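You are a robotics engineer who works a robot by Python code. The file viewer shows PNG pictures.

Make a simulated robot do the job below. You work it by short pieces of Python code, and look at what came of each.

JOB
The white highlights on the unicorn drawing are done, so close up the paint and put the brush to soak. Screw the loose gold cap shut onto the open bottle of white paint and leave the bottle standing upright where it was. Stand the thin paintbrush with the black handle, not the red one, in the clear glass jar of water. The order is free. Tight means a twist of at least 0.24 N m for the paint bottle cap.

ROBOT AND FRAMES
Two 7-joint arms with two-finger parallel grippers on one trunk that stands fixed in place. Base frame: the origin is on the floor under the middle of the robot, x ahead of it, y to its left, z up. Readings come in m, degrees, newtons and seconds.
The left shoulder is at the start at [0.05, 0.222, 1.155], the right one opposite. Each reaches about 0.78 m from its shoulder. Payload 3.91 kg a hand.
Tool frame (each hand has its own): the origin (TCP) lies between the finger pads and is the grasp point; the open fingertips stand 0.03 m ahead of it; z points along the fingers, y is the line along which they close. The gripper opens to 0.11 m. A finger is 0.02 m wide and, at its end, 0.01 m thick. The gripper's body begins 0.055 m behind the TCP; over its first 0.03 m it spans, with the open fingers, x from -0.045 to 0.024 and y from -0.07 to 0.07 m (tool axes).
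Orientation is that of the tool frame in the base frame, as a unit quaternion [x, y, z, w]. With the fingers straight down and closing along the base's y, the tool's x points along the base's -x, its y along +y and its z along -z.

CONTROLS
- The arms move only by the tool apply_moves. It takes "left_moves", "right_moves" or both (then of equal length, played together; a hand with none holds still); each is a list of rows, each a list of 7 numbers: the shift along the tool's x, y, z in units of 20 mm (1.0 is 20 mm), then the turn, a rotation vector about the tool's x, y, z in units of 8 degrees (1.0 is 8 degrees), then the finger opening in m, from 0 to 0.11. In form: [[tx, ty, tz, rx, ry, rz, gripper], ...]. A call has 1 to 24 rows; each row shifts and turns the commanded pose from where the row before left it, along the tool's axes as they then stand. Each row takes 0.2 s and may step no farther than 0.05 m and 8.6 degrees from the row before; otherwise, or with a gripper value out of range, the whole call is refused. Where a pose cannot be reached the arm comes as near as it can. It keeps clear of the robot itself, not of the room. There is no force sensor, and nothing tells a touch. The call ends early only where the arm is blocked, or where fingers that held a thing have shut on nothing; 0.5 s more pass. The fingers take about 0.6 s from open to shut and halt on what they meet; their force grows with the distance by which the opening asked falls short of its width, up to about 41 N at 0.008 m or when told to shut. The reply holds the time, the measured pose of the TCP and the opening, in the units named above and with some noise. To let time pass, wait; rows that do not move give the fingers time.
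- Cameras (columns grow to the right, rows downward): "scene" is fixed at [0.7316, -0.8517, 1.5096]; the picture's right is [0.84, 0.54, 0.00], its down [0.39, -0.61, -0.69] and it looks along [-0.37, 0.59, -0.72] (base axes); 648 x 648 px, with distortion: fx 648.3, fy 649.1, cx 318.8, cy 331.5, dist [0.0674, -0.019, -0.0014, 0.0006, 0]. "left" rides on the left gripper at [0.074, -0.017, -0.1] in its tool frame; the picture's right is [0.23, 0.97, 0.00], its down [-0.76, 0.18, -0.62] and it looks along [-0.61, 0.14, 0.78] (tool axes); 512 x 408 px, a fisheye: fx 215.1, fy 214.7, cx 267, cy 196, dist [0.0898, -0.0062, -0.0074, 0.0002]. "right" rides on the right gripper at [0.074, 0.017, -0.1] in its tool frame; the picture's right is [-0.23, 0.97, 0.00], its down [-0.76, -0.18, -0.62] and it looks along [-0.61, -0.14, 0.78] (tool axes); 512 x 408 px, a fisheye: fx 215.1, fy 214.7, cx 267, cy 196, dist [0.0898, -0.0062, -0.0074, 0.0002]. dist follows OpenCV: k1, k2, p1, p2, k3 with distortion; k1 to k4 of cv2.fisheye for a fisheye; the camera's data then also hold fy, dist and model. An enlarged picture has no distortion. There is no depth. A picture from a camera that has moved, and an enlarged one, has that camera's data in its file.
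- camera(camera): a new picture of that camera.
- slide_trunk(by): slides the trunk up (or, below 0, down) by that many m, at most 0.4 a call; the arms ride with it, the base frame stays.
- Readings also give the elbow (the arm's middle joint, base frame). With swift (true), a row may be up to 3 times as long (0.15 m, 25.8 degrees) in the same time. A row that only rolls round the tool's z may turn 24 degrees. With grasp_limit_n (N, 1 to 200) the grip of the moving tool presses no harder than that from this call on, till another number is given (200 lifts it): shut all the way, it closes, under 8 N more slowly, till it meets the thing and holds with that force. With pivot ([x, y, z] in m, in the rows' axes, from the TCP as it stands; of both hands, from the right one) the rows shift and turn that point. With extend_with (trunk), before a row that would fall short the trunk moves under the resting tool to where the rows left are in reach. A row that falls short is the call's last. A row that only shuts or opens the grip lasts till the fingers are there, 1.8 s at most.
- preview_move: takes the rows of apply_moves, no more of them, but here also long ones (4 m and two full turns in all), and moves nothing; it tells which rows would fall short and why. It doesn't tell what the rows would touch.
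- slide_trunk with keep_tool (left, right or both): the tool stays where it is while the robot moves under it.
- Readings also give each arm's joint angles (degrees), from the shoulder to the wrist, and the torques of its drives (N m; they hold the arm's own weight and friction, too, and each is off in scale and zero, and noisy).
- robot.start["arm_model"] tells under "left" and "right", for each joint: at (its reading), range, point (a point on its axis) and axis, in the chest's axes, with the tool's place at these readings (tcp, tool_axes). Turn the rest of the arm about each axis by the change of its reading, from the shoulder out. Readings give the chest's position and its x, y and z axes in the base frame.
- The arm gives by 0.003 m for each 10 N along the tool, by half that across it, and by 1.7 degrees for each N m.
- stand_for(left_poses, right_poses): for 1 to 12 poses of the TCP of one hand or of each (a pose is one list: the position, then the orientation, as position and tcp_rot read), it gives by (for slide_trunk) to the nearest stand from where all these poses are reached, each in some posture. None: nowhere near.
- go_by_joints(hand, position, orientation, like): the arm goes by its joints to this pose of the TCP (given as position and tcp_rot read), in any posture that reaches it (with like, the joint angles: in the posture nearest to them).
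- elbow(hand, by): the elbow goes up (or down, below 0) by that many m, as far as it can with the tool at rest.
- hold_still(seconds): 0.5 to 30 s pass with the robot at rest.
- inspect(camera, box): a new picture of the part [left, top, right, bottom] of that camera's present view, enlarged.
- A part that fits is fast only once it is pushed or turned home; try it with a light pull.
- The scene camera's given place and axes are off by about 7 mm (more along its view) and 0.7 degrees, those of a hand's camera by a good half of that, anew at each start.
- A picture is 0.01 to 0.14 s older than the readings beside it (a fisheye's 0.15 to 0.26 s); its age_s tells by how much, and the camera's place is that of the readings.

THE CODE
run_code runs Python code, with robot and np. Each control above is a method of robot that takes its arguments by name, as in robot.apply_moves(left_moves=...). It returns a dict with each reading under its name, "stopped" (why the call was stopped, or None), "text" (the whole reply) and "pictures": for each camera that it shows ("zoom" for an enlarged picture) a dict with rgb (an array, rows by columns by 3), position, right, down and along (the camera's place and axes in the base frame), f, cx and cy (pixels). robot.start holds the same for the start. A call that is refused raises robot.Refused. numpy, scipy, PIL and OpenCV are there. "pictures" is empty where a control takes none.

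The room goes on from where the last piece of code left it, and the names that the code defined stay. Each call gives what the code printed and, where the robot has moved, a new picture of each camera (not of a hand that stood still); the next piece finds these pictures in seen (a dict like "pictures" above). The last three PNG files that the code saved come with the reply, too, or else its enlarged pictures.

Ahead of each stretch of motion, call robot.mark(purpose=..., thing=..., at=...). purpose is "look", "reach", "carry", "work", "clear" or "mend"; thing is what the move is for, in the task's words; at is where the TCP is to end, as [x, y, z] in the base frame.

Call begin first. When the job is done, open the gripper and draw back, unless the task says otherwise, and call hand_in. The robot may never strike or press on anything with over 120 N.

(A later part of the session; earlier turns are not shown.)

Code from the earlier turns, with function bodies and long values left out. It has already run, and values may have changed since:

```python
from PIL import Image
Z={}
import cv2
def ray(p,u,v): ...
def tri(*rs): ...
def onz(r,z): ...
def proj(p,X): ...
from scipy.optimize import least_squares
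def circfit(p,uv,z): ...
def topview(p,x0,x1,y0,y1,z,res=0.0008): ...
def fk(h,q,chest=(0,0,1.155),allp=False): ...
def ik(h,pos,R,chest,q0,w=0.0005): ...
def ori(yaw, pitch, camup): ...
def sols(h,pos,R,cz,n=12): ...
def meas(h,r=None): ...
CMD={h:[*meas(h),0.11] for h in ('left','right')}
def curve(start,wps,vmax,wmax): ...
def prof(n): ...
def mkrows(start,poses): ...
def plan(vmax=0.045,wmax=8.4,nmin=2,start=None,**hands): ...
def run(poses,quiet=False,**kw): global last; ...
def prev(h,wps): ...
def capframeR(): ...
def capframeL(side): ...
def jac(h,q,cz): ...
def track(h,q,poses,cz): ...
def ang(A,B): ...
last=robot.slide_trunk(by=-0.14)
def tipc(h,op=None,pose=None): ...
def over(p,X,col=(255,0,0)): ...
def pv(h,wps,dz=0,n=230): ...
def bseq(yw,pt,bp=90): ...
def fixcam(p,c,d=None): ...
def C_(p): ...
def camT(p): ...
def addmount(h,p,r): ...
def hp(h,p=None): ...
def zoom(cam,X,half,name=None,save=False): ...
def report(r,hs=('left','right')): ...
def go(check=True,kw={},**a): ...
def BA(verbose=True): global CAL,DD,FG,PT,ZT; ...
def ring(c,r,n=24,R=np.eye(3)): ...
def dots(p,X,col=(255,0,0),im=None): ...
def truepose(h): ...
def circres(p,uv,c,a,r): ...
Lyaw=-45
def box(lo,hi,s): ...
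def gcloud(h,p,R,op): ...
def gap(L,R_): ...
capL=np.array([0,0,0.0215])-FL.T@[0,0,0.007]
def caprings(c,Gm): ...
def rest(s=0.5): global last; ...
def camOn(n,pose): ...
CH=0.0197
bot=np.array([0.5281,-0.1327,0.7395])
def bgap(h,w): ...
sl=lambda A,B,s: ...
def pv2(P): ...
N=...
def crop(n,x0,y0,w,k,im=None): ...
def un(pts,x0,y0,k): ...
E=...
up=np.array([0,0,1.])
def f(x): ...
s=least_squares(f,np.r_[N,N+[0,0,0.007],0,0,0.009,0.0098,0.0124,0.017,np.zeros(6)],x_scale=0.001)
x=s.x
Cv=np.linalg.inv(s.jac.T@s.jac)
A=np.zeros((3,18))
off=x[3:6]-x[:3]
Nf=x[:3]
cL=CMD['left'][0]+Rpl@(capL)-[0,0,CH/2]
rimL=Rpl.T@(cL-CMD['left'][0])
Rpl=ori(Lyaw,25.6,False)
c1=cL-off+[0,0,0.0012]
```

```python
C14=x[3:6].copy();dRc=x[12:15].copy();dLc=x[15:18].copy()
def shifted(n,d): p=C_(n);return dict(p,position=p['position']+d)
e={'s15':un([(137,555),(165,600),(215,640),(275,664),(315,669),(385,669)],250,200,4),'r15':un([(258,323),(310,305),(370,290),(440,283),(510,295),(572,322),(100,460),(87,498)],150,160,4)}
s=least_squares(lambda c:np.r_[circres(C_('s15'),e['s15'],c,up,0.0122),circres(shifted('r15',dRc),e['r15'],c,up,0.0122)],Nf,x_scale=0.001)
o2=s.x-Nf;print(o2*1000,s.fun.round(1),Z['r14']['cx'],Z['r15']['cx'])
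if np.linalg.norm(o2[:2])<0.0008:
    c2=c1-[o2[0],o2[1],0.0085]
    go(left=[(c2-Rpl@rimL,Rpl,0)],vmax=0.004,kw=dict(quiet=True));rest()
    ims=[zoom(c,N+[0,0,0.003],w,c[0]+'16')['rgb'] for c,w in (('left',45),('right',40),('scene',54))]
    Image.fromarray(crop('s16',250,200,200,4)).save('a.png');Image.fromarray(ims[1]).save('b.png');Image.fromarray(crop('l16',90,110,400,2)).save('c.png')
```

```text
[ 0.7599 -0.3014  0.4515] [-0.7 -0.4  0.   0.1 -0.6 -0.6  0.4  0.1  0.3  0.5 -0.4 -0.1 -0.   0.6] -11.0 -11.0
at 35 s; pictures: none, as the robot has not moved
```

```python
cc=c1-[o2[0]*0.85,o2[1]*0.85,0]
P={'left':[(cc-[0,0,d]-Rpl@rimL,Rpl,0) for d in (0.0004,0.002,0.0045,0.0065,0.0078)]};c2=cc-[0,0,0.0078]
t=pv('left',P['left']);print(t)
if 'every' in t:
    run(P,quiet=True);rest()
    ims=[zoom(c,N+[0,0,0.003],w,c[0]+'16')['rgb'] for c,w in (('left',45),('right',40),('scene',54))]
    Image.fromarray(crop('s16',250,200,200,4)).save('a.png');Image.fromarray(crop('r16',150,160,200,4)).save('b.png');Image.fromarray(crop('l16',90,110,400,2)).save('c.png')
```

```text
every row is in reach
t 36.5 stopped None chest [-0.0, 0.0006, 1.0149]
left [ 0.5154 -0.1196  0.8498] read [ 0.5135 -0.1213  0.8485] err [0.0002 0.0009 0.0014] rot err [0.25 0.05 0.02] open 0.0245 
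   q [89.0, 14.1, -104.8, 97.1, -159.9, 37.3, -99.2] tau [8.58, -0.23, 7.98, 0.11, -0.7, -0.15, -0.02] elbow [0.3434, 0.2748, 1.0042]
right [ 0.4768 -0.2071  0.9194] read [ 0.4779 -0.2085  0.9187] err [-0.0012  0.0009 -0.0006] rot err [-0.16 -0.05 -0.14] open 0.0382 
   q [61.2, 50.8, -40.4, 116.1, -111.3, 92.6, -154.2] tau [7.82, 2.7, 4.3, 0.72, -0.3, -0.42, -0.04] elbow [0.2304, -0.4466, 0.9329]
at 37 s; pictures: scene, left, a.png, b.png, c.png
```

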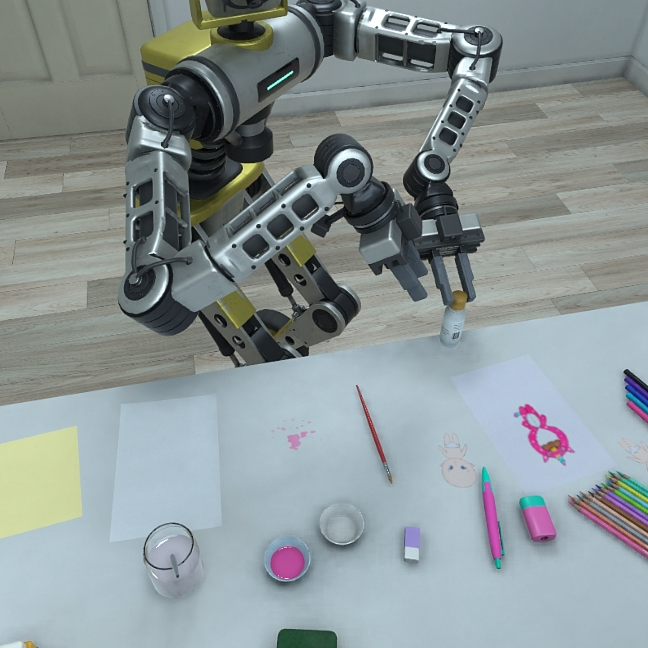

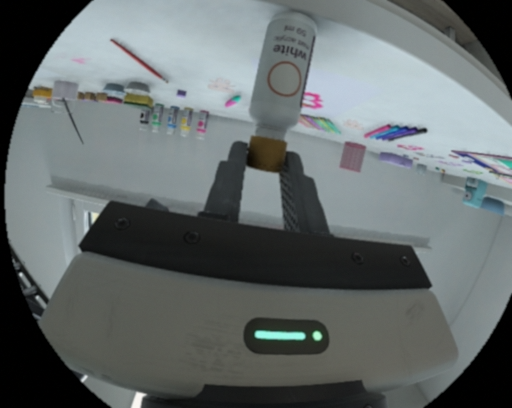

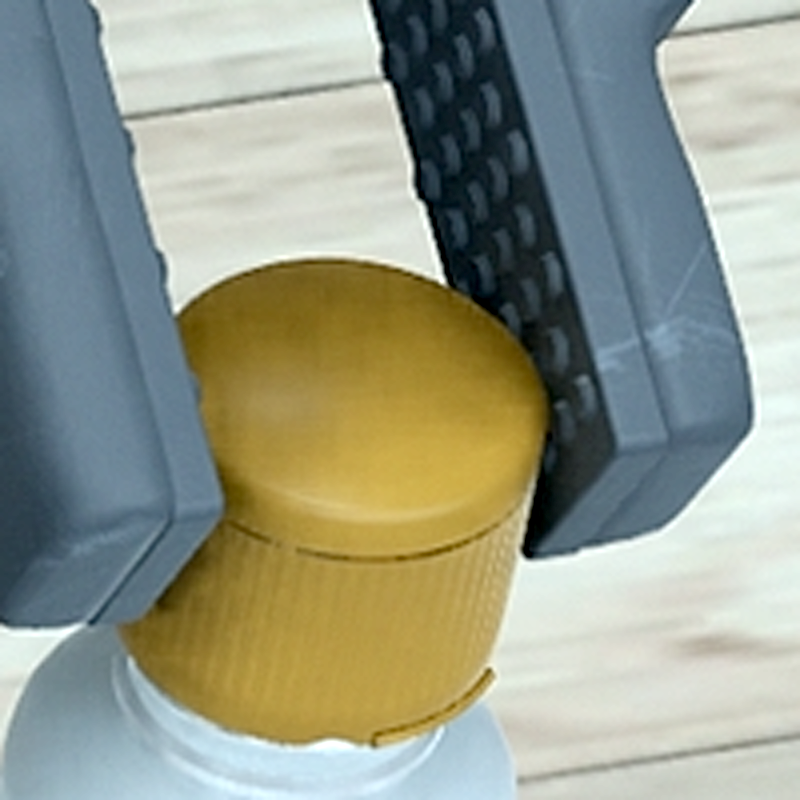

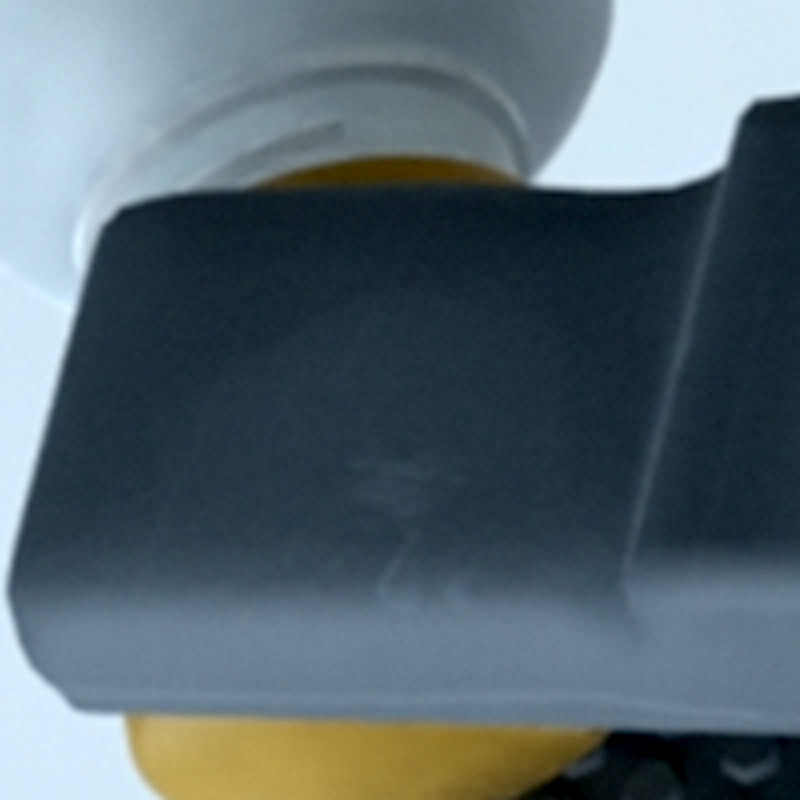

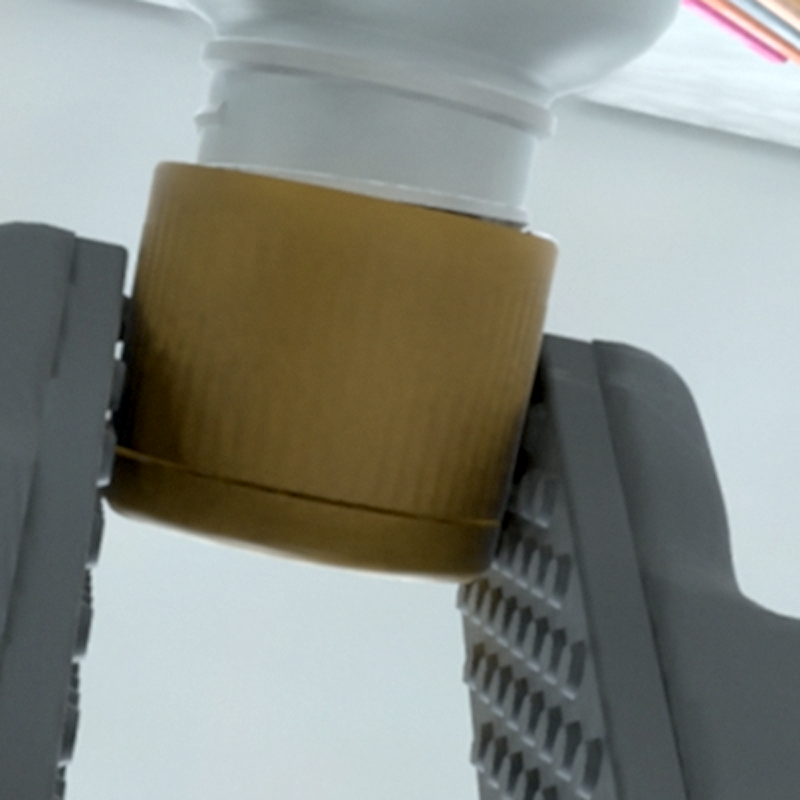

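```python
P={'left':[(c2-[0,0,d]-Rpl@rimL,Rpl,0) for d in (0.0015,0.0027)]}
run(P,quiet=True);rest()
ims=[zoom(c,N+[0,0,0.003],w,c[0]+'17')['rgb'] for c,w in (('left',45),('right',40),('scene',54))]
Image.fromarray(crop('s17',250,200,200,4)).save('a.png');Image.fromarray(crop('r17',150,160,200,4)).save('b.png');Image.fromarray(crop('l17',90,110,400,2)).save('c.png')
```

```text
t 37.7 stopped None chest [-0.0001, 0.0006, 1.0149]
left [ 0.5143 -0.1205  0.8471] read [ 0.5149 -0.1209  0.8454] err [-0.0009  0.0001  0.0014] rot err [0.29 0.15 0.05] open 0.0245 
   q [88.4, 14.1, -104.8, 96.9, -160.6, 37.3, -99.1] tau [8.21, 0.53, 7.34, -0.17, -0.54, -0.19, -0.05] elbow [0.3414, 0.2746, 0.9988]
right [ 0.4768 -0.2071  0.9195] read [ 0.4778 -0.2085  0.9187] err [-0.0012  0.0009 -0.0005] rot err [-0.15 -0.06 -0.14] open 0.0382 
   q [61.2, 50.8, -40.4, 116.1, -111.3, 92.6, -154.2] tau [7.84, 2.89, 4.36, 0.72, -0.3, -0.39, -0.02] elbow [0.2304, -0.4466, 0.9329]
at 38 s; pictures: scene, left, a.png, b.png, c.png
```

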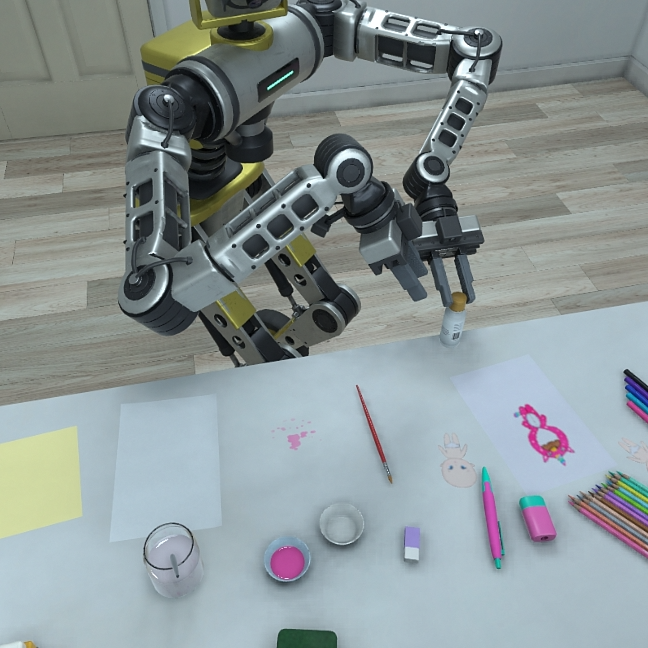

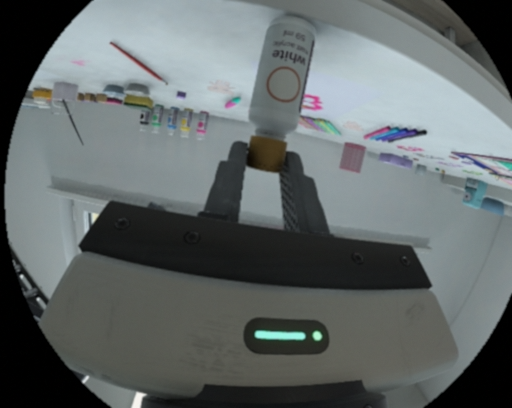

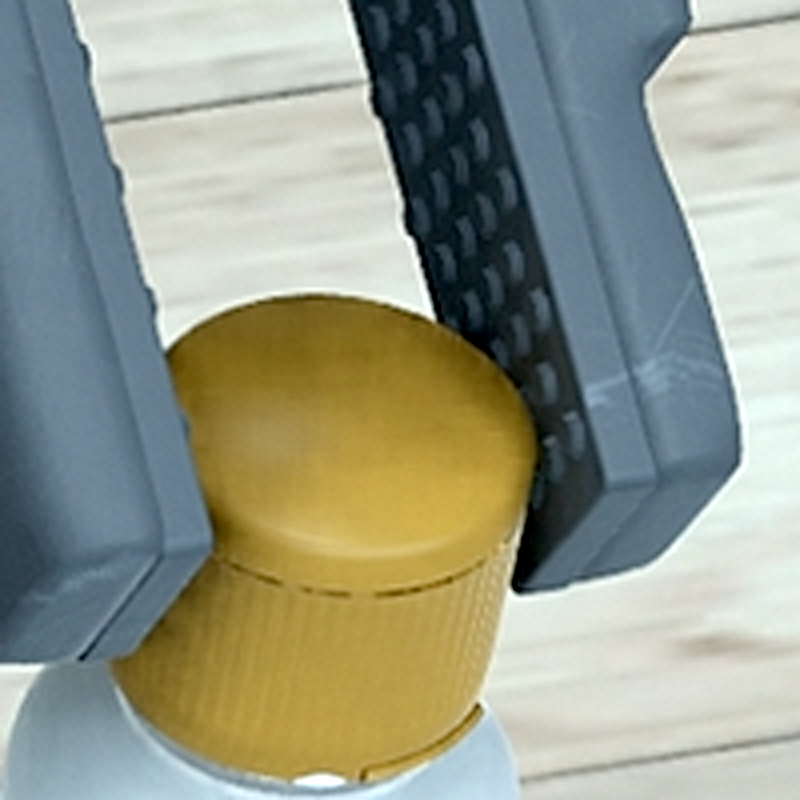

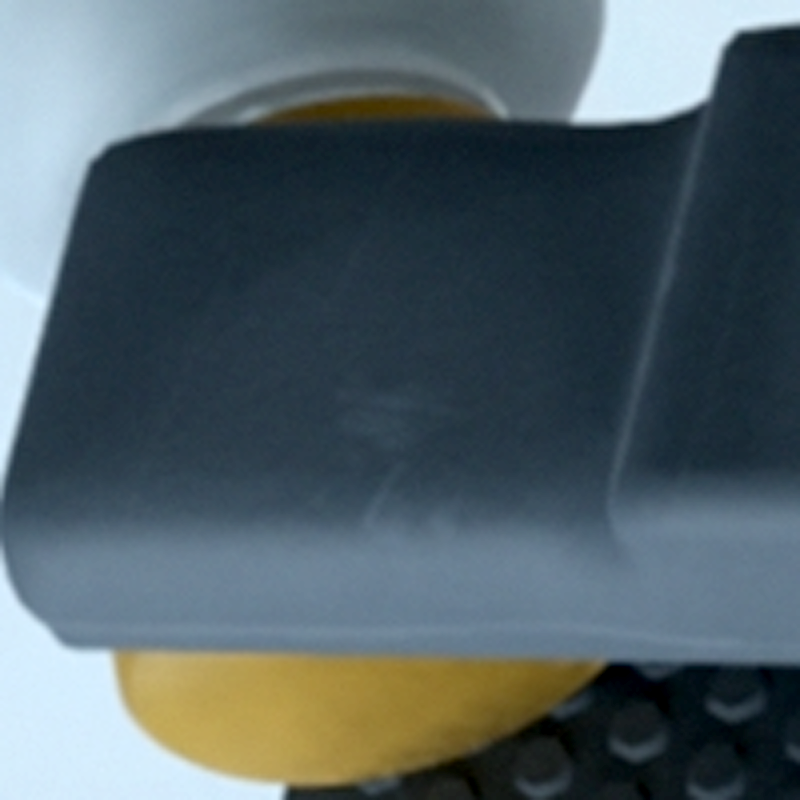

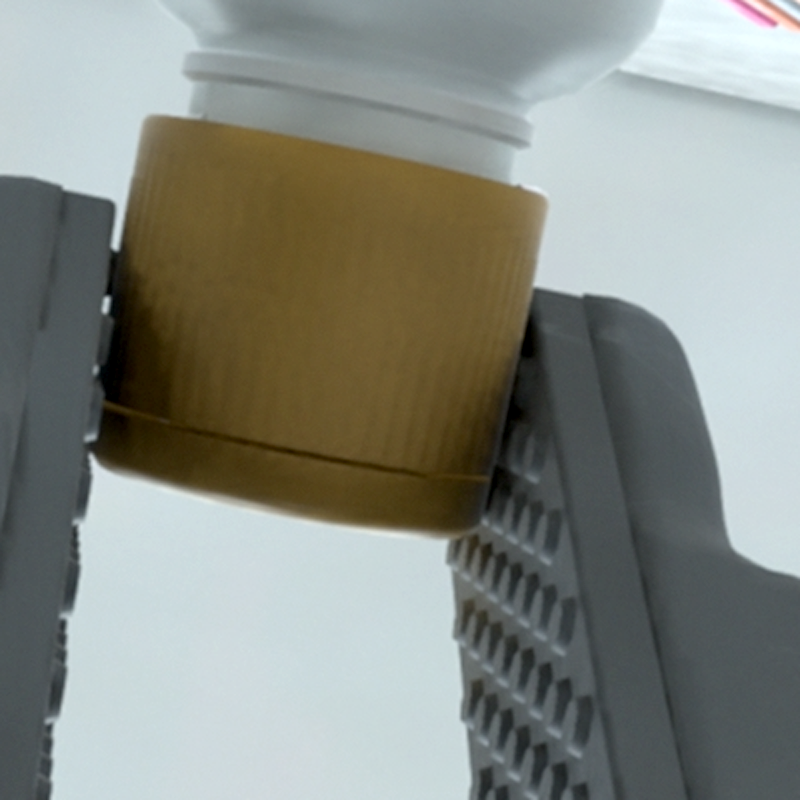

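```python
pL=CMD['left'][0];axL=pL+Rpl@rimL   # bottle axis in the left hand's commanded frame
Rh=ori(Lyaw-3,28,False);ph=np.array([axL[0],axL[1],0.777])-0.006*Rh[:,2]
P={'left':[(pL,Rpl,0.036),(pL+[0,0,-0.001],Rpl,0.048)]}
P['left']+=plan(start={'left':P['left'][-1]},left=[(ph,Rh,0.048)],vmax=0.025)['left']
print([bgap('left',w) for w in P['left']])
print([round(gap((ph,Rh,0.033),(np.array([*bot[:2],0.851]),ori(y,90,False),0.04)),3) for y in range(30,-330,-30)])
t=pv('left',P['left']);print(t)
if 'every' in t:
    robot.mark(purpose='reach',thing='bottle of white paint',at=[float(v) for v in ph]);run(P,quiet=True);rest()
    ims=[zoom(c,bot+[0,0,0.055],w,c[0]+'18')['rgb'] for c,w in (('left',100),('right',50),('scene',54))]
    Image.fromarray(np.hstack(ims[:2])).save('a.png');Image.fromarray(ims[2]).save('b.png')
```

```text
[0.007, 0.013, 0.01, 0.007, 0.007, 0.007, 0.007]
[np.float64(0.001), np.float64(0.001), np.float64(0.014), np.float64(0.016), np.float64(0.001), np.float64(0.001), np.float64(0.001), np.float64(0.001), np.float64(0.014), np.float64(0.016), np.float64(0.001), np.float64(0.001)]
every row is in reach
t 40.3 stopped None chest [-0.0, 0.0006, 1.0151]
left [ 0.525  -0.1296  0.7812] read [ 0.5252 -0.1287  0.7794] err [-0.0002  0.0006  0.0014] rot err [0.17 0.25 0.06] open 0.0482 
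   q [81.5, 10.6, -107.2, 86.8, -163.9, 29.4, -101.3] tau [9.44, 0.35, 8.24, 0.82, -0.54, -0.27, -0.07] elbow [0.3413, 0.2575, 0.9649]
right [ 0.4768 -0.2071  0.9194] read [ 0.4779 -0.2086  0.9186] err [-0.0012  0.0009 -0.0006] rot err [-0.16 -0.05 -0.14] open 0.0382 
   q [61.2, 50.8, -40.4, 116.1, -111.3, 92.6, -154.2] tau [7.77, 2.98, 4.37, 0.73, -0.31, -0.4, -0.03] elbow [0.2304, -0.4466, 0.9329]
at 40 s; pictures: scene, left, a.png, b.png
```

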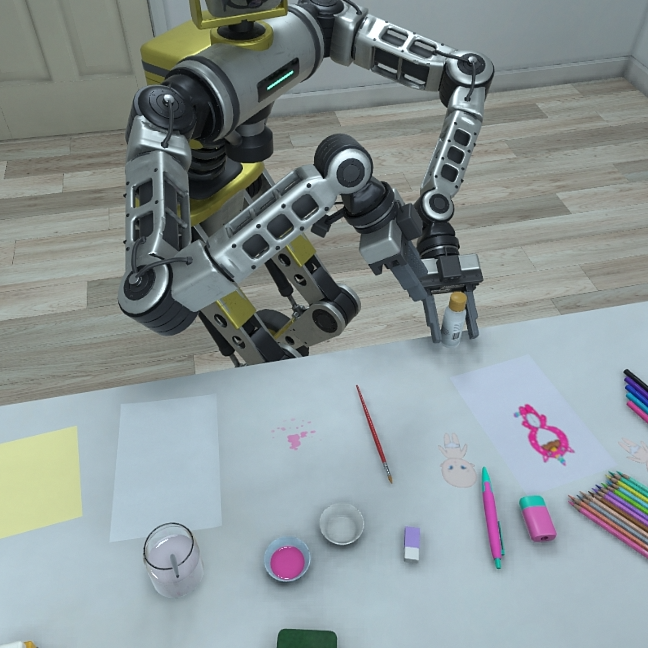

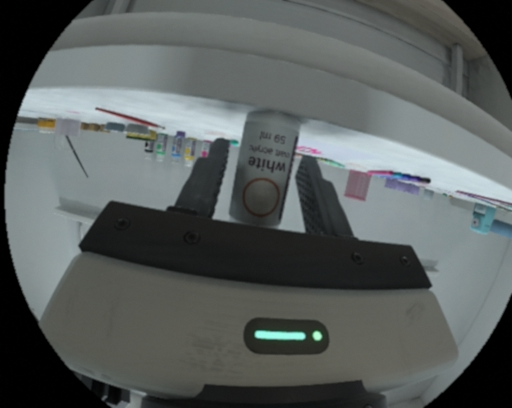

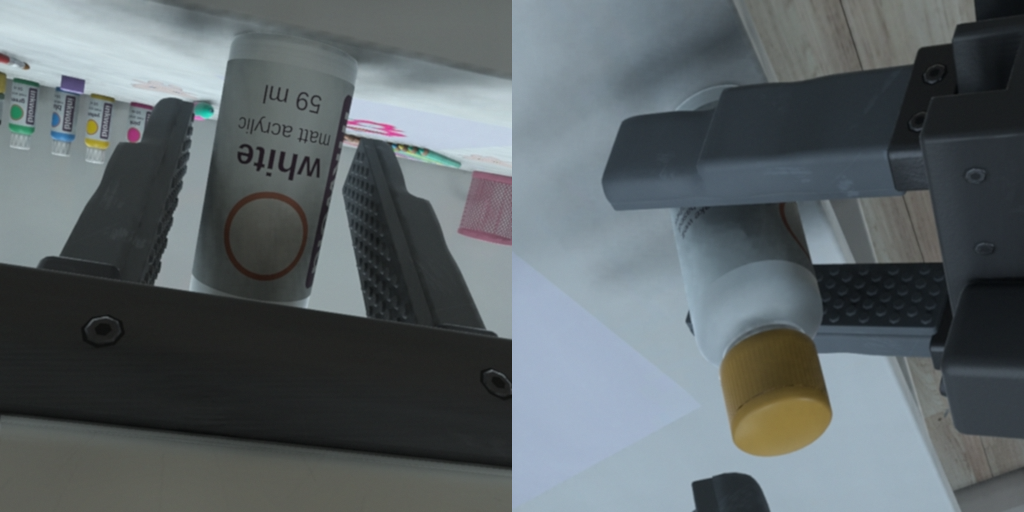

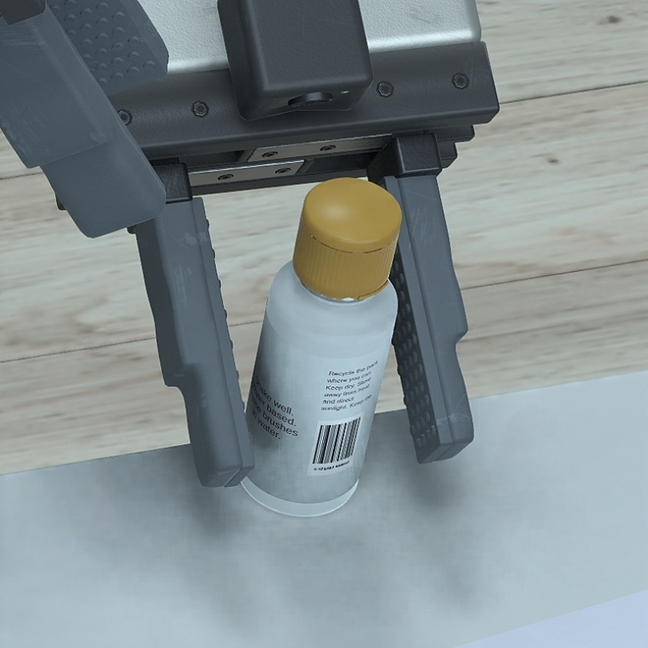

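```python
for yw,pt,zz,hh in ((-48,28,0.021,0.775),(-48,22,0.021,0.777),(-42,20,0.021,0.777),(-48,18,0.02,0.78)):
    R2=ori(yw,pt,False);p2=np.array([axL[0],axL[1],hh])-zz*R2[:,2]
    print(yw,pt,min(round(gap((p2,R2,0.033),(np.array([*bot[:2],0.851]),ori(y,90,False),0.036)),3) for y in range(30,-330,-20)),pv('left',[(p2,R2,0.048)]))
hd=np.array([np.cos(np.radians(-48)),np.sin(np.radians(-48)),0])
for d in (0.008,0.013,0.02):
    q=np.array([*bot[:2],0.851])+d*hd
    print(d,pv('right',[(q+[0,0,0.04],ori(30,90,False),0.036),(q,ori(30,90,False),0.036)]+[(q,ori(y,90,False),0.025) for y in range(0,-281,-40)]))
```

```text
-48 28 0.008 every row is in reach
-48 22 0.016 every row is in reach
-42 20 0.018 left : row 1 (row 1: joint 5 at its end ; short by 0.008 m and 5.0 degrees; another posture of the arm reaches the last pose; with extend_with the robot looks for a place from which the rows are in reach)
-48 18 0.019 every row is in reach
0.008 every row is in reach
0.013 every row is in reach
0.02 every row is in reach
at 40 s; pictures: scene
```

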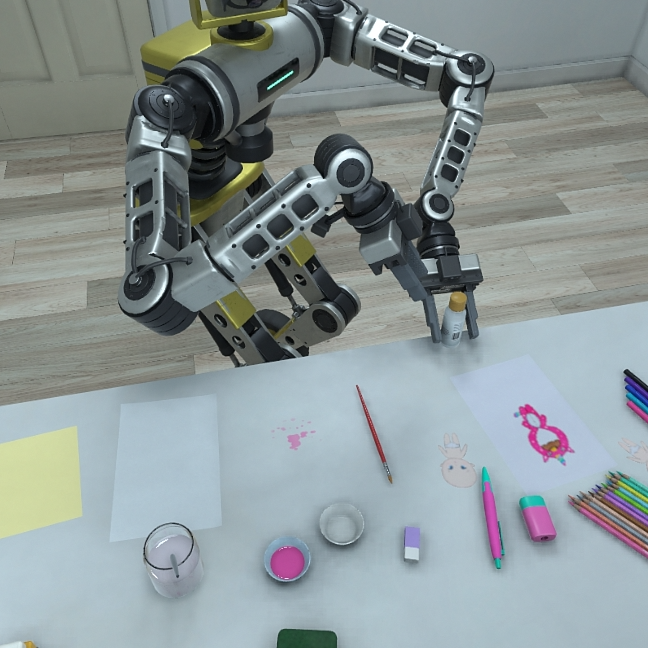

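```python
def sil(p,uv,c,a=up):
    out=[]
    for q in uv:
        o,d=ray(p,*q);n=np.cross(d,a);n/=np.linalg.norm(n);out.append((o-c)@n)
    return np.array(out)
pl_,Rl_=Z['l18']['hands']['left'];c=pl_+0.006*Rl_[:,2]
dd=sil(C_('l18'),[(227,60),(192,280),(356,85),(309,300)],c);print(dd,dd.mean())
o,d=ray(C_('l18'),270,180);n=np.cross(d,up);n/=np.linalg.norm(n);corr=n*dd.mean();print(corr)
Rh=ori(-49,22,False);ph=np.array([axL[0],axL[1],0.776])+corr-0.019*Rh[:,2]
P=plan(left=[(ph,Rh,0.045)],vmax=0.015);P['left']+=[(ph,Rh,0.045),(ph,Rh,0.0)]
t=pv('left',P['left']);print(t)
if 'every' in t and abs(dd.mean())<0.003:
    robot.mark(purpose='reach',thing='bottle of white paint',at=[float(v) for v in ph]);run(P,grasp_limit_n=36)
    ims=[zoom(c,bot+[0,0,0.055],w,c[0]+'19')['rgb'] for c,w in (('left',100),('right',50),('scene',54))]
    Image.fromarray(np.hstack(ims[:2])).save('a.png');Image.fromarray(ims[2]).save('b.png')
    for y0 in (30,40,50):
        q=np.array([*bot[:2],0.851]);print(y0,pv('right',[(q+[0,0,0.04],ori(y0,90,False),0.036),(q,ori(y0,90,False),0.036)]+[(q,ori(y0-y,90,False),0.025) for y in range(40,321,40)]))
```

```text
[ 0.0179  0.0172 -0.0155 -0.0152] 0.001097998084730292
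[-0.0007 -0.0008  0.    ]
every row is in reach
rows 5
t 42.0 stopped None chest [-0.0, 0.0006, 1.0148]
left [ 0.5162 -0.1209  0.7836] read [ 0.5173 -0.1207  0.7821] err [-0.0004  0.0008  0.0005] rot err [0.11 0.32 0.21] open 0.0316 
   q [55.4, 15.0, -77.4, 90.9, -163.5, 33.1, -136.0] tau [8.14, -1.54, 7.08, 4.36, -0.41, -0.85, -0.01] elbow [0.2925, 0.2795, 0.8534]
30 every row is in reach
40 every row is in reach
50 right : row 1, 2 (row 1: joint 7 at its end ; short by 0.022 m and 9.0 degrees; another posture of the arm reaches the last pose; with extend_with the robot looks for a place from which the rows are in reach)
at 42 s; pictures: scene, left, a.png, b.png
```

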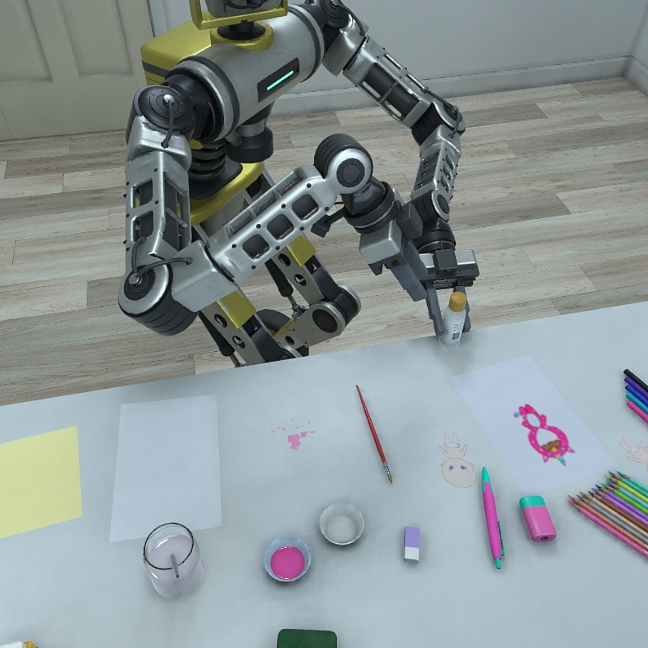

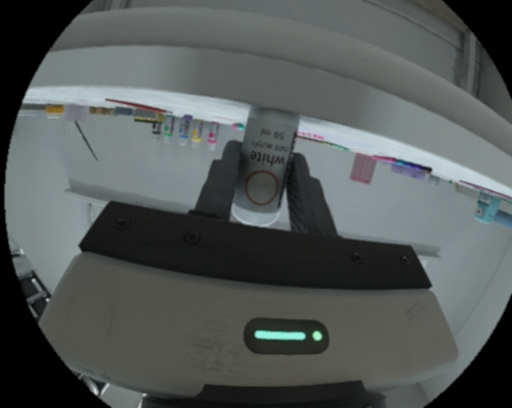

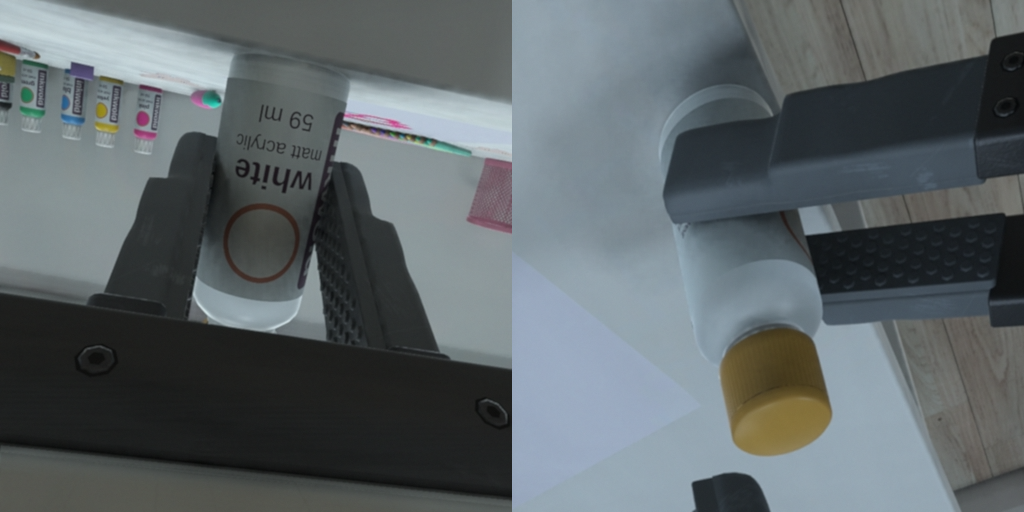

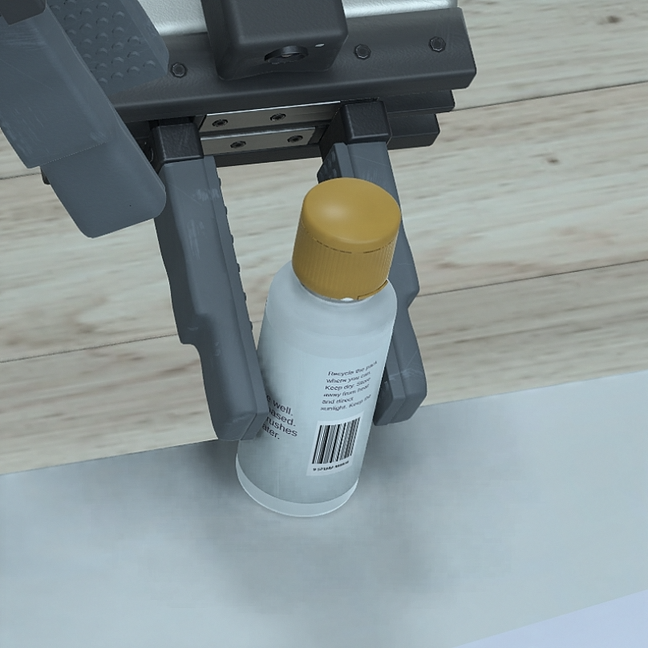

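```python
AX=np.array([0.5285,-0.1330]);y0=35;Rt=ori(y0,90,False);pt_=np.array([*AX,0.8497])
robot.mark(purpose='reach',thing='gold cap',at=[float(v) for v in pt_])
P=plan(right=[(pt_+[0,0,0.032],Rt,0.038),(pt_,Rt,0.038)],vmax=0.025)
print([round(gap((ph,Rh,0.033),w),3) for w in P['right']],[w[0]-pt_ for w in P['right']])
t=pv('right',P['right']);print(t)
if 'every' in t:
    run(P,quiet=True);rest()
    X=np.vstack([ring([*AX,0.8165],0.0122),tipc('right',0.040,CMD['right'][:2])])
    a=zoom('right',[*AX,0.826],48,'r20');c=zoom('scene',[*AX,0.826],54,'s20')
    Image.fromarray(crop('r20',0,0,512,2)).save('a.png');Image.fromarray(crop('s20',170,170,300,3)).save('b.png');Image.fromarray(dots(c,X)).save('c.png')
```

```text
[np.float64(0.075), np.float64(0.061), np.float64(0.047), np.float64(0.035), np.float64(0.025), np.float64(0.02), np.float64(0.015), np.float64(0.014)] [array([-0.0446, -0.0662,  0.07  ]), array([-0.0328, -0.0487,  0.0679]), array([-0.0201, -0.0299,  0.0627]), array([-0.0085, -0.0126,  0.0532]), array([-0.0013, -0.002 ,  0.0407]), array([0.    , 0.    , 0.0233]), array([0.    , 0.    , 0.0078]), array([0., 0., 0.])]
every row is in reach
t 44.5 stopped None chest [-0.0002, -0.0013, 1.0138]
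left [ 0.5161 -0.121   0.7836] read [ 0.5172 -0.1209  0.7821] err [-0.0005  0.0007  0.0005] rot err [0.13 0.33 0.2 ] open 0.0316 
   q [55.5, 15.0, -77.4, 91.0, -163.4, 33.2, -136.0] tau [8.05, -1.57, 7.38, 4.14, -0.52, -0.84, -0.01] elbow [0.2938, 0.279, 0.8509]
right [ 0.5298 -0.1317  0.848 ] read [ 0.5281 -0.133   0.8487] err [ 0.0013  0.0013 -0.0017] rot err [-0.   -0.16 -0.3 ] open 0.0382 
   q [85.8, 25.8, -78.3, 75.6, -96.2, 98.4, -166.5] tau [10.79, 0.19, 4.72, 0.59, -0.02, 0.02, -0.03] elbow [0.3264, -0.3343, 0.9982]
at 45 s; pictures: scene, right, a.png, b.png, c.png
```

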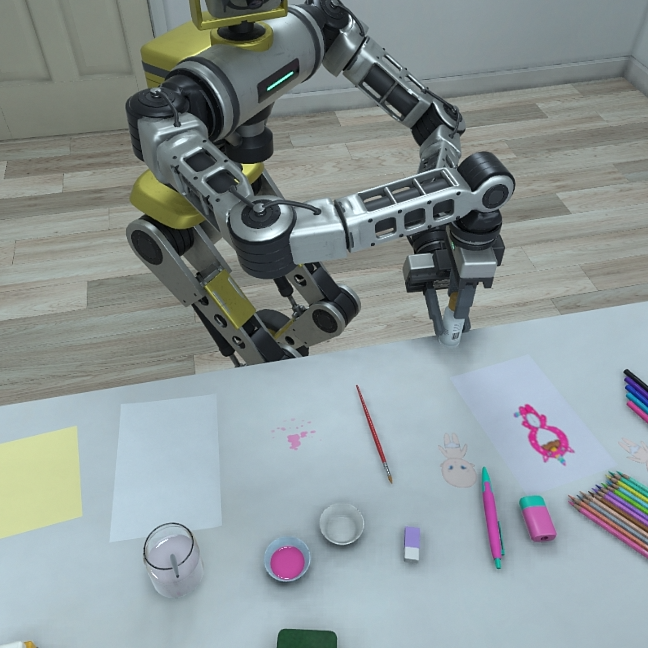

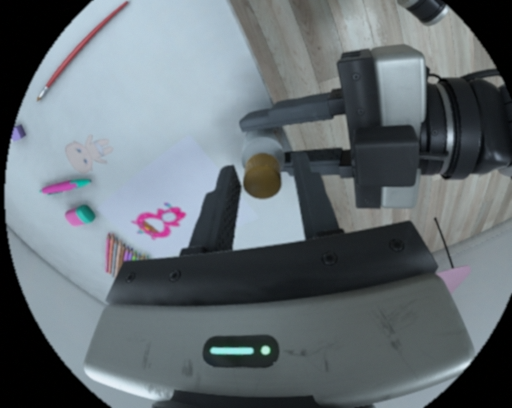

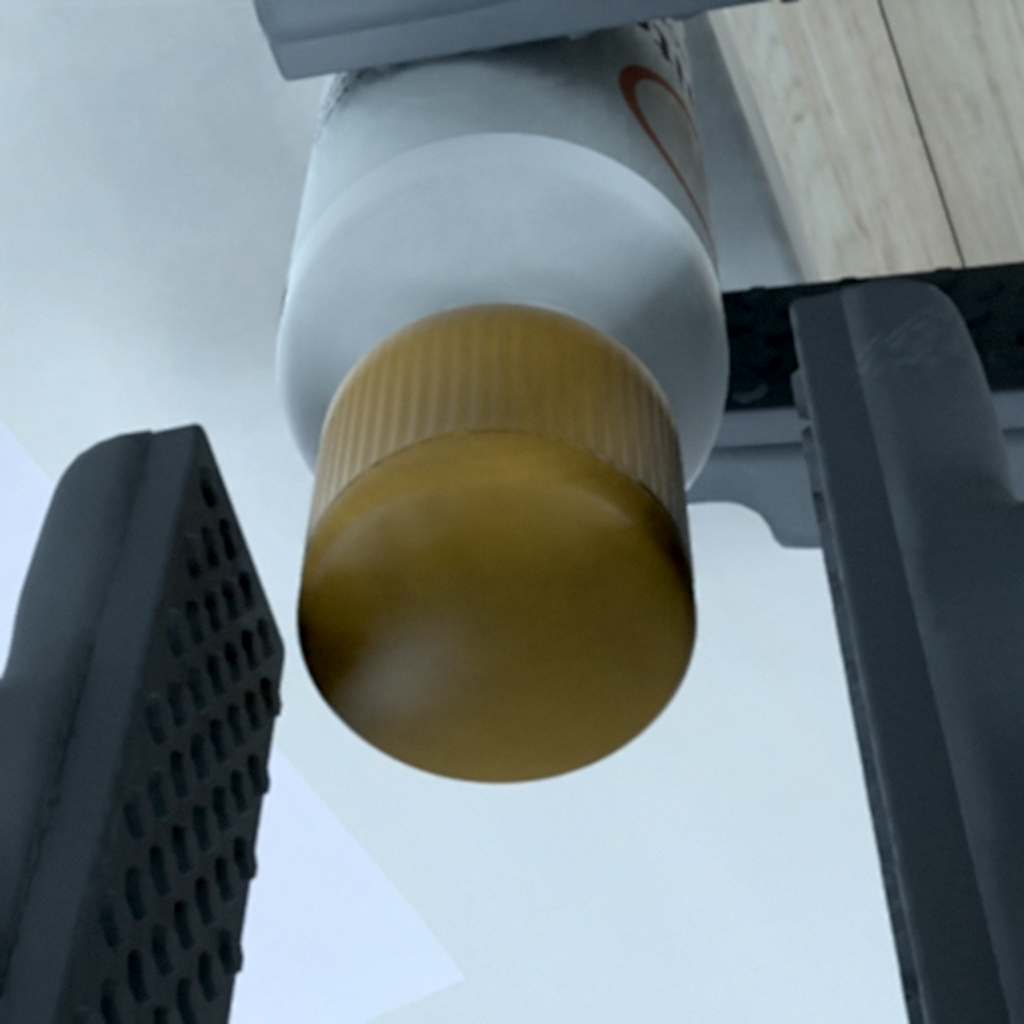

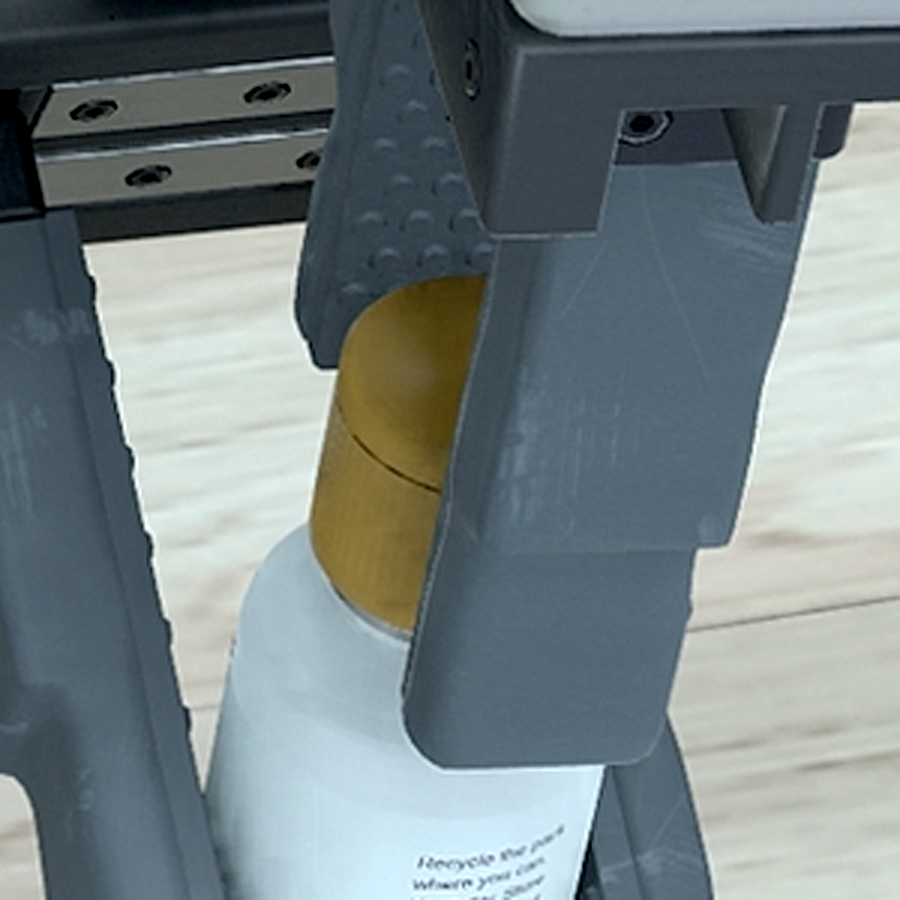

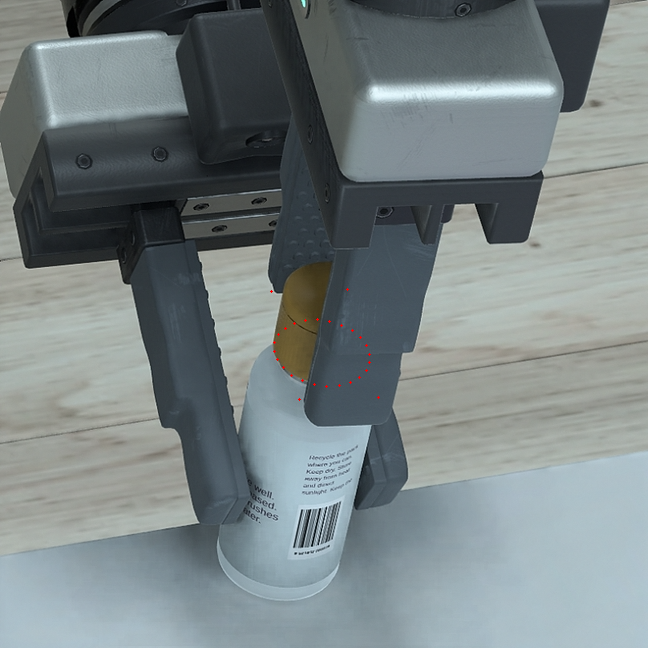

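```python
rim=un([(322,440),(345,380),(390,335),(440,312),(500,303),(560,312),(620,345),(660,390),(678,440)],0,0,2)
line=un([(330,503),(375,463),(430,438),(480,430),(540,435),(600,457),(650,492)],0,0,2)
fc=un([(282,655),(201,425),(790,305)],0,0,2)
srim=un([(311,530),(320,568),(345,598),(380,620),(410,630)],170,170,3);sline=un([(340,410),(360,442),(395,470),(438,492)],170,170,3)
def f(x):
    pose=(CMD['right'][0]+x[:3],Rt);c=x[3:6];T=np.array([pose[0]+Rt@[sx*0.0098,sy*x[6],0.03] for sy in (-1,1) for sx in (-1,1)])
    cr=camOn('r20',pose);cr=dict(cr,position=cr['position']+x[7:10]);cs=C_('s20')
    return np.r_[circres(cr,rim,c,up,0.0122),circres(cr,line,c+[0,0,0.0165],up,0.012),(proj(cr,T[[0,1,3]])-fc).ravel(),
      circres(cs,srim,c,up,0.0122),circres(cs,sline,c+[0,0,0.0165],up,0.012),(proj(cs,T[3])-un([(314,368)],170,170,3)).ravel(),x[7:10]/0.0006,(c[2]-0.8167)/0.0007]
s=least_squares(f,np.r_[0,0,0,*AX,0.8165,0.02,0,0,0],x_scale=0.001);print(s.x,s.fun.round(1))
e=s.x[3:6]-(CMD['right'][0]+s.x[:3]);print('cap rim from TCP, base',e*1000,'tool',Rt.T@e*1000)
```

```text
[ 0.0003  0.0023 -0.002   0.528  -0.1327  0.8166  0.0201 -0.0003  0.0001
  0.0002] [ 0.3 -0.7 -1.  -1.4 -1.2 -0.8 -0.9  0.1  1.   2.1  1.2  1.   0.6  0.2
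  0.   1.5  1.  -0.1 -0.9 -0.1 -0.2 -0.4 -1.1 -0.2 -0.  -0.3 -0.9  0.7
  0.1 -0.3  0.5  0.9 -0.8 -0.5  0.2  0.4 -0.1]
cap rim from TCP, base [ -0.8475  -2.037  -31.0425] tool [ 1.8626 -1.1825 31.0425]
at 45 s; pictures: none, as the robot has not moved
```

```python
pt_=CMD['right'][0]+[-0.0008,-0.0018,0.0015]
run({'right':[(pt_,Rt,0.038),(pt_,Rt,0.0)]},grasp_limit_n=32,quiet=True);report(last)
a=zoom('right',[*AX,0.826],48,'r21');c=zoom('scene',[*AX,0.826],54,'s21')
Image.fromarray(crop('r21',0,0,512,2)).save('a.png');Image.fromarray(crop('s21',170,170,300,3)).save('b.png');print(last['text'])
```

```text
t 45.4 stopped None chest [-0.0002, -0.0013, 1.0138]
left [ 0.5161 -0.1208  0.7836] read [ 0.5173 -0.1207  0.7822] err [-0.0004  0.0008  0.0005] rot err [0.1  0.33 0.2 ] open 0.0316 
   q [55.5, 15.0, -77.4, 91.0, -163.4, 33.2, -136.0] tau [7.88, -1.77, 6.98, 4.65, -0.51, -0.94, -0.03] elbow [0.2938, 0.279, 0.8509]
right [ 0.5279 -0.1337  0.8509] read [ 0.5277 -0.1348  0.8507] err [ 0.0002  0.0011 -0.0003] rot err [ 0.09 -0.29 -0.24] open 0.024 
   q [85.8, 26.3, -78.2, 76.1, -96.1, 98.6, -166.4] tau [10.82, -0.13, 4.79, 0.83, 0.12, -0.02, 0.0] elbow [0.3236, -0.3357, 0.9995]
t: 45.4
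left_position: [0.5173, -0.1207, 0.7822]
left_tcp_rot: [0.345, 0.755, -0.23, 0.508]
left_opening: 0.0316
left_joint angles: [55.5, 15.0, -77.4, 91.0, -163.4, 33.2, -136.0]
left_joint torques: [7.88, -1.77, 6.98, 4.65, -0.51, -0.94, -0.03]
left_elbow: [0.2938, 0.279, 0.8509]
right_position: [0.5277, -0.1348, 0.8507]
right_tcp_rot: [-0.304, 0.953, 0.0, 0.002]
right_opening: 0.024
right_joint angles: [85.8, 26.3, -78.2, 76.1, -96.1, 98.6, -166.4]
right_joint torques: [10.82, -0.13, 4.79, 0.83, 0.12, -0.02, 0.0]
right_elbow: [0.3236, -0.3357, 0.9995]
right joints allow a turn about the tool's z of: [340.0, 0.0]
trunk travel left (down, up): [-0.257, 0.225]
chest position: [-0.0002, -0.0013, 1.0138]
chest axes: [[1.0, 0.0, 0.0], [0.0, 1.0, 0.0], [0.0, 0.0, 1.0]]
at 45 s; pictures: scene, right, a.png, b.png
```

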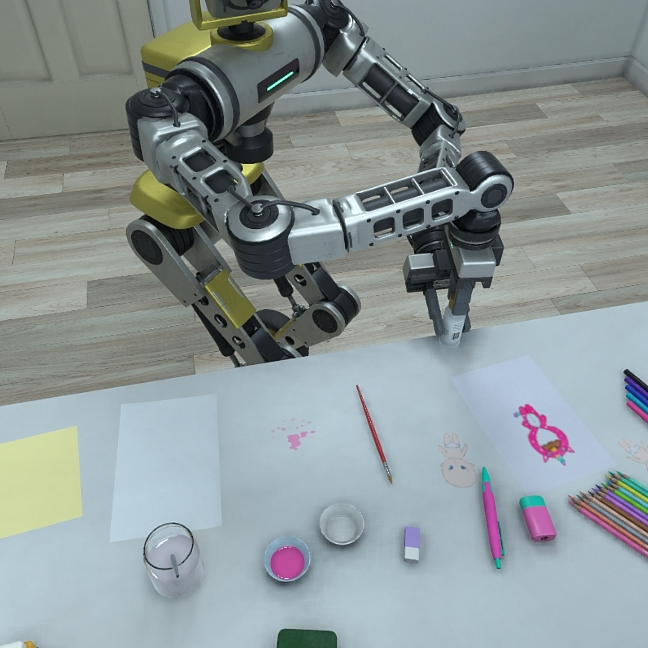

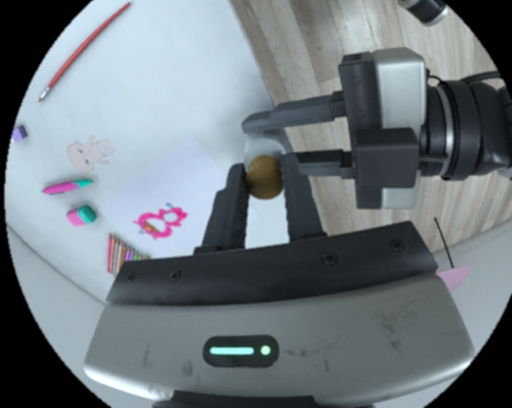

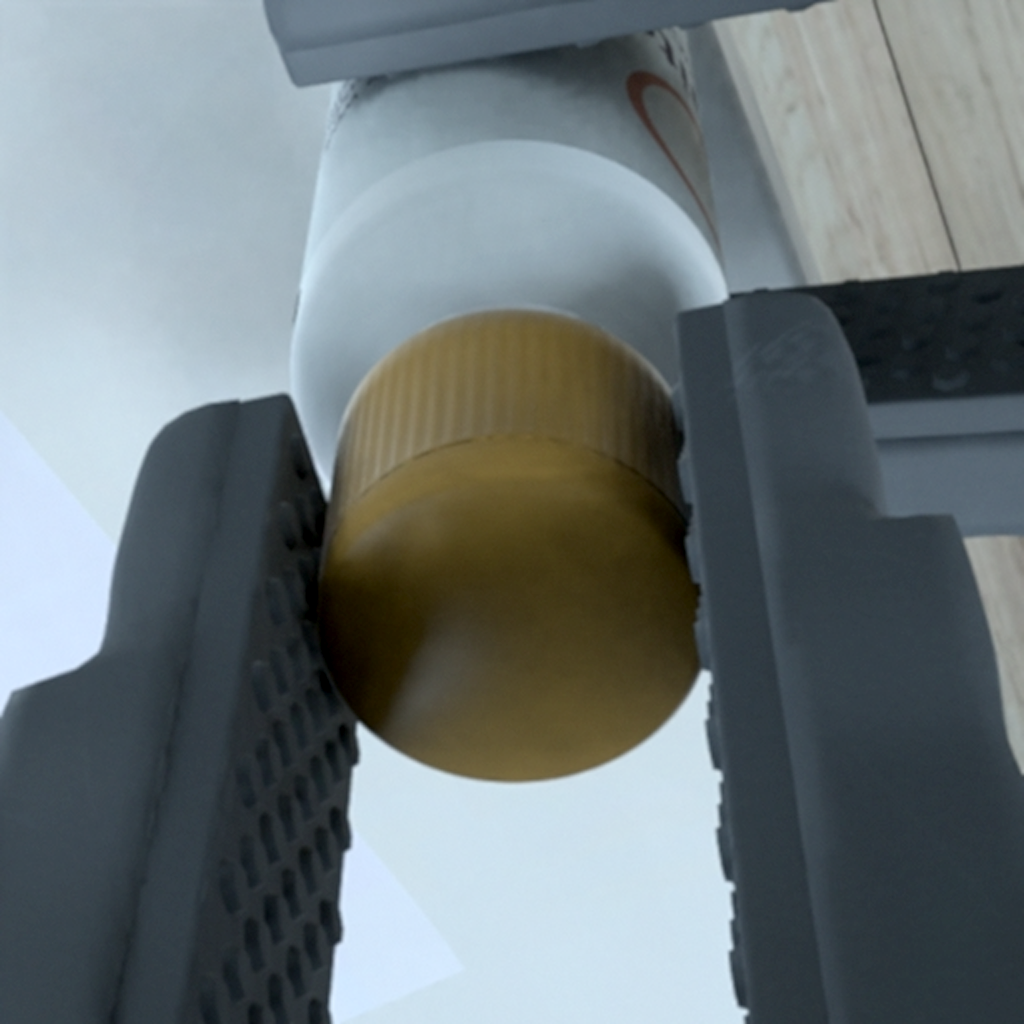

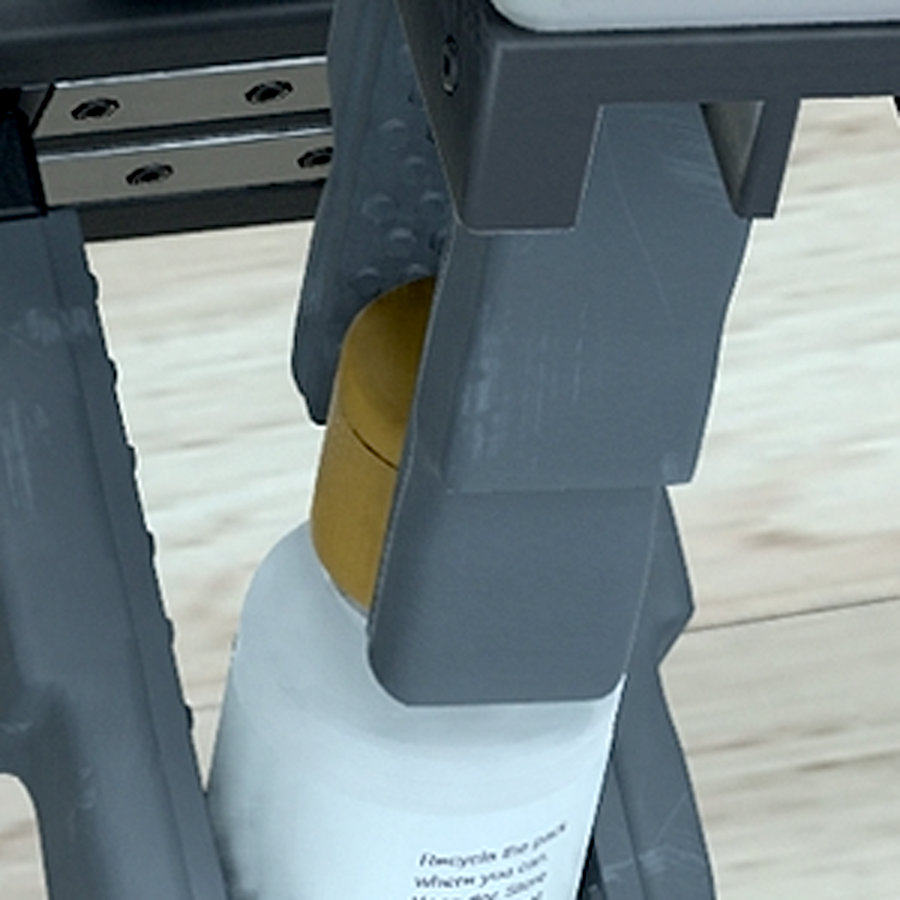

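```python
robot.mark(purpose='work',thing='gold cap',at=[float(v) for v in pt_-[0,0,0.003]])
ANG=0.
def spose(a): return (pt_-[0,0,0.001*min(1,a/16)+0.003*a/360],ori(y0-a,90,False),0.0)
def turn(to):
    global ANG
    n=int(np.ceil((to-ANG)/8.45));r=run({'right':[spose(a) for a in np.linspace(ANG,to,n+1)[1:]]},quiet=True);ANG=to
    print(ANG,'q7',r['right_joint angles'][6],'tau',r['right_joint torques'],'pos',r['right_position'],'open',r['right_opening'],r['left_opening'],'Ltau',r['left_joint torques'],r['stopped'])
    return r
turn(160)
a=zoom('right',[*AX,0.826],60,'r22');c=zoom('scene',[*AX,0.80],54,'s22');b=zoom('left',[*AX,0.79],80,'l22')
Image.fromarray(np.hstack([a['rgb'],b['rgb']])).save('a.png');Image.fromarray(c['rgb']).save('b.png')
```

```text
160 q7 -6.4 tau [9.48, 0.53, 3.86, 1.02, 0.19, 0.25, 0.01] pos [0.5269, -0.1335, 0.8491] open 0.024 0.0315 Ltau [8.2, -0.04, 8.77, 3.53, -0.81, -0.59, 0.07] None
at 50 s; pictures: scene, right, a.png, b.png
```

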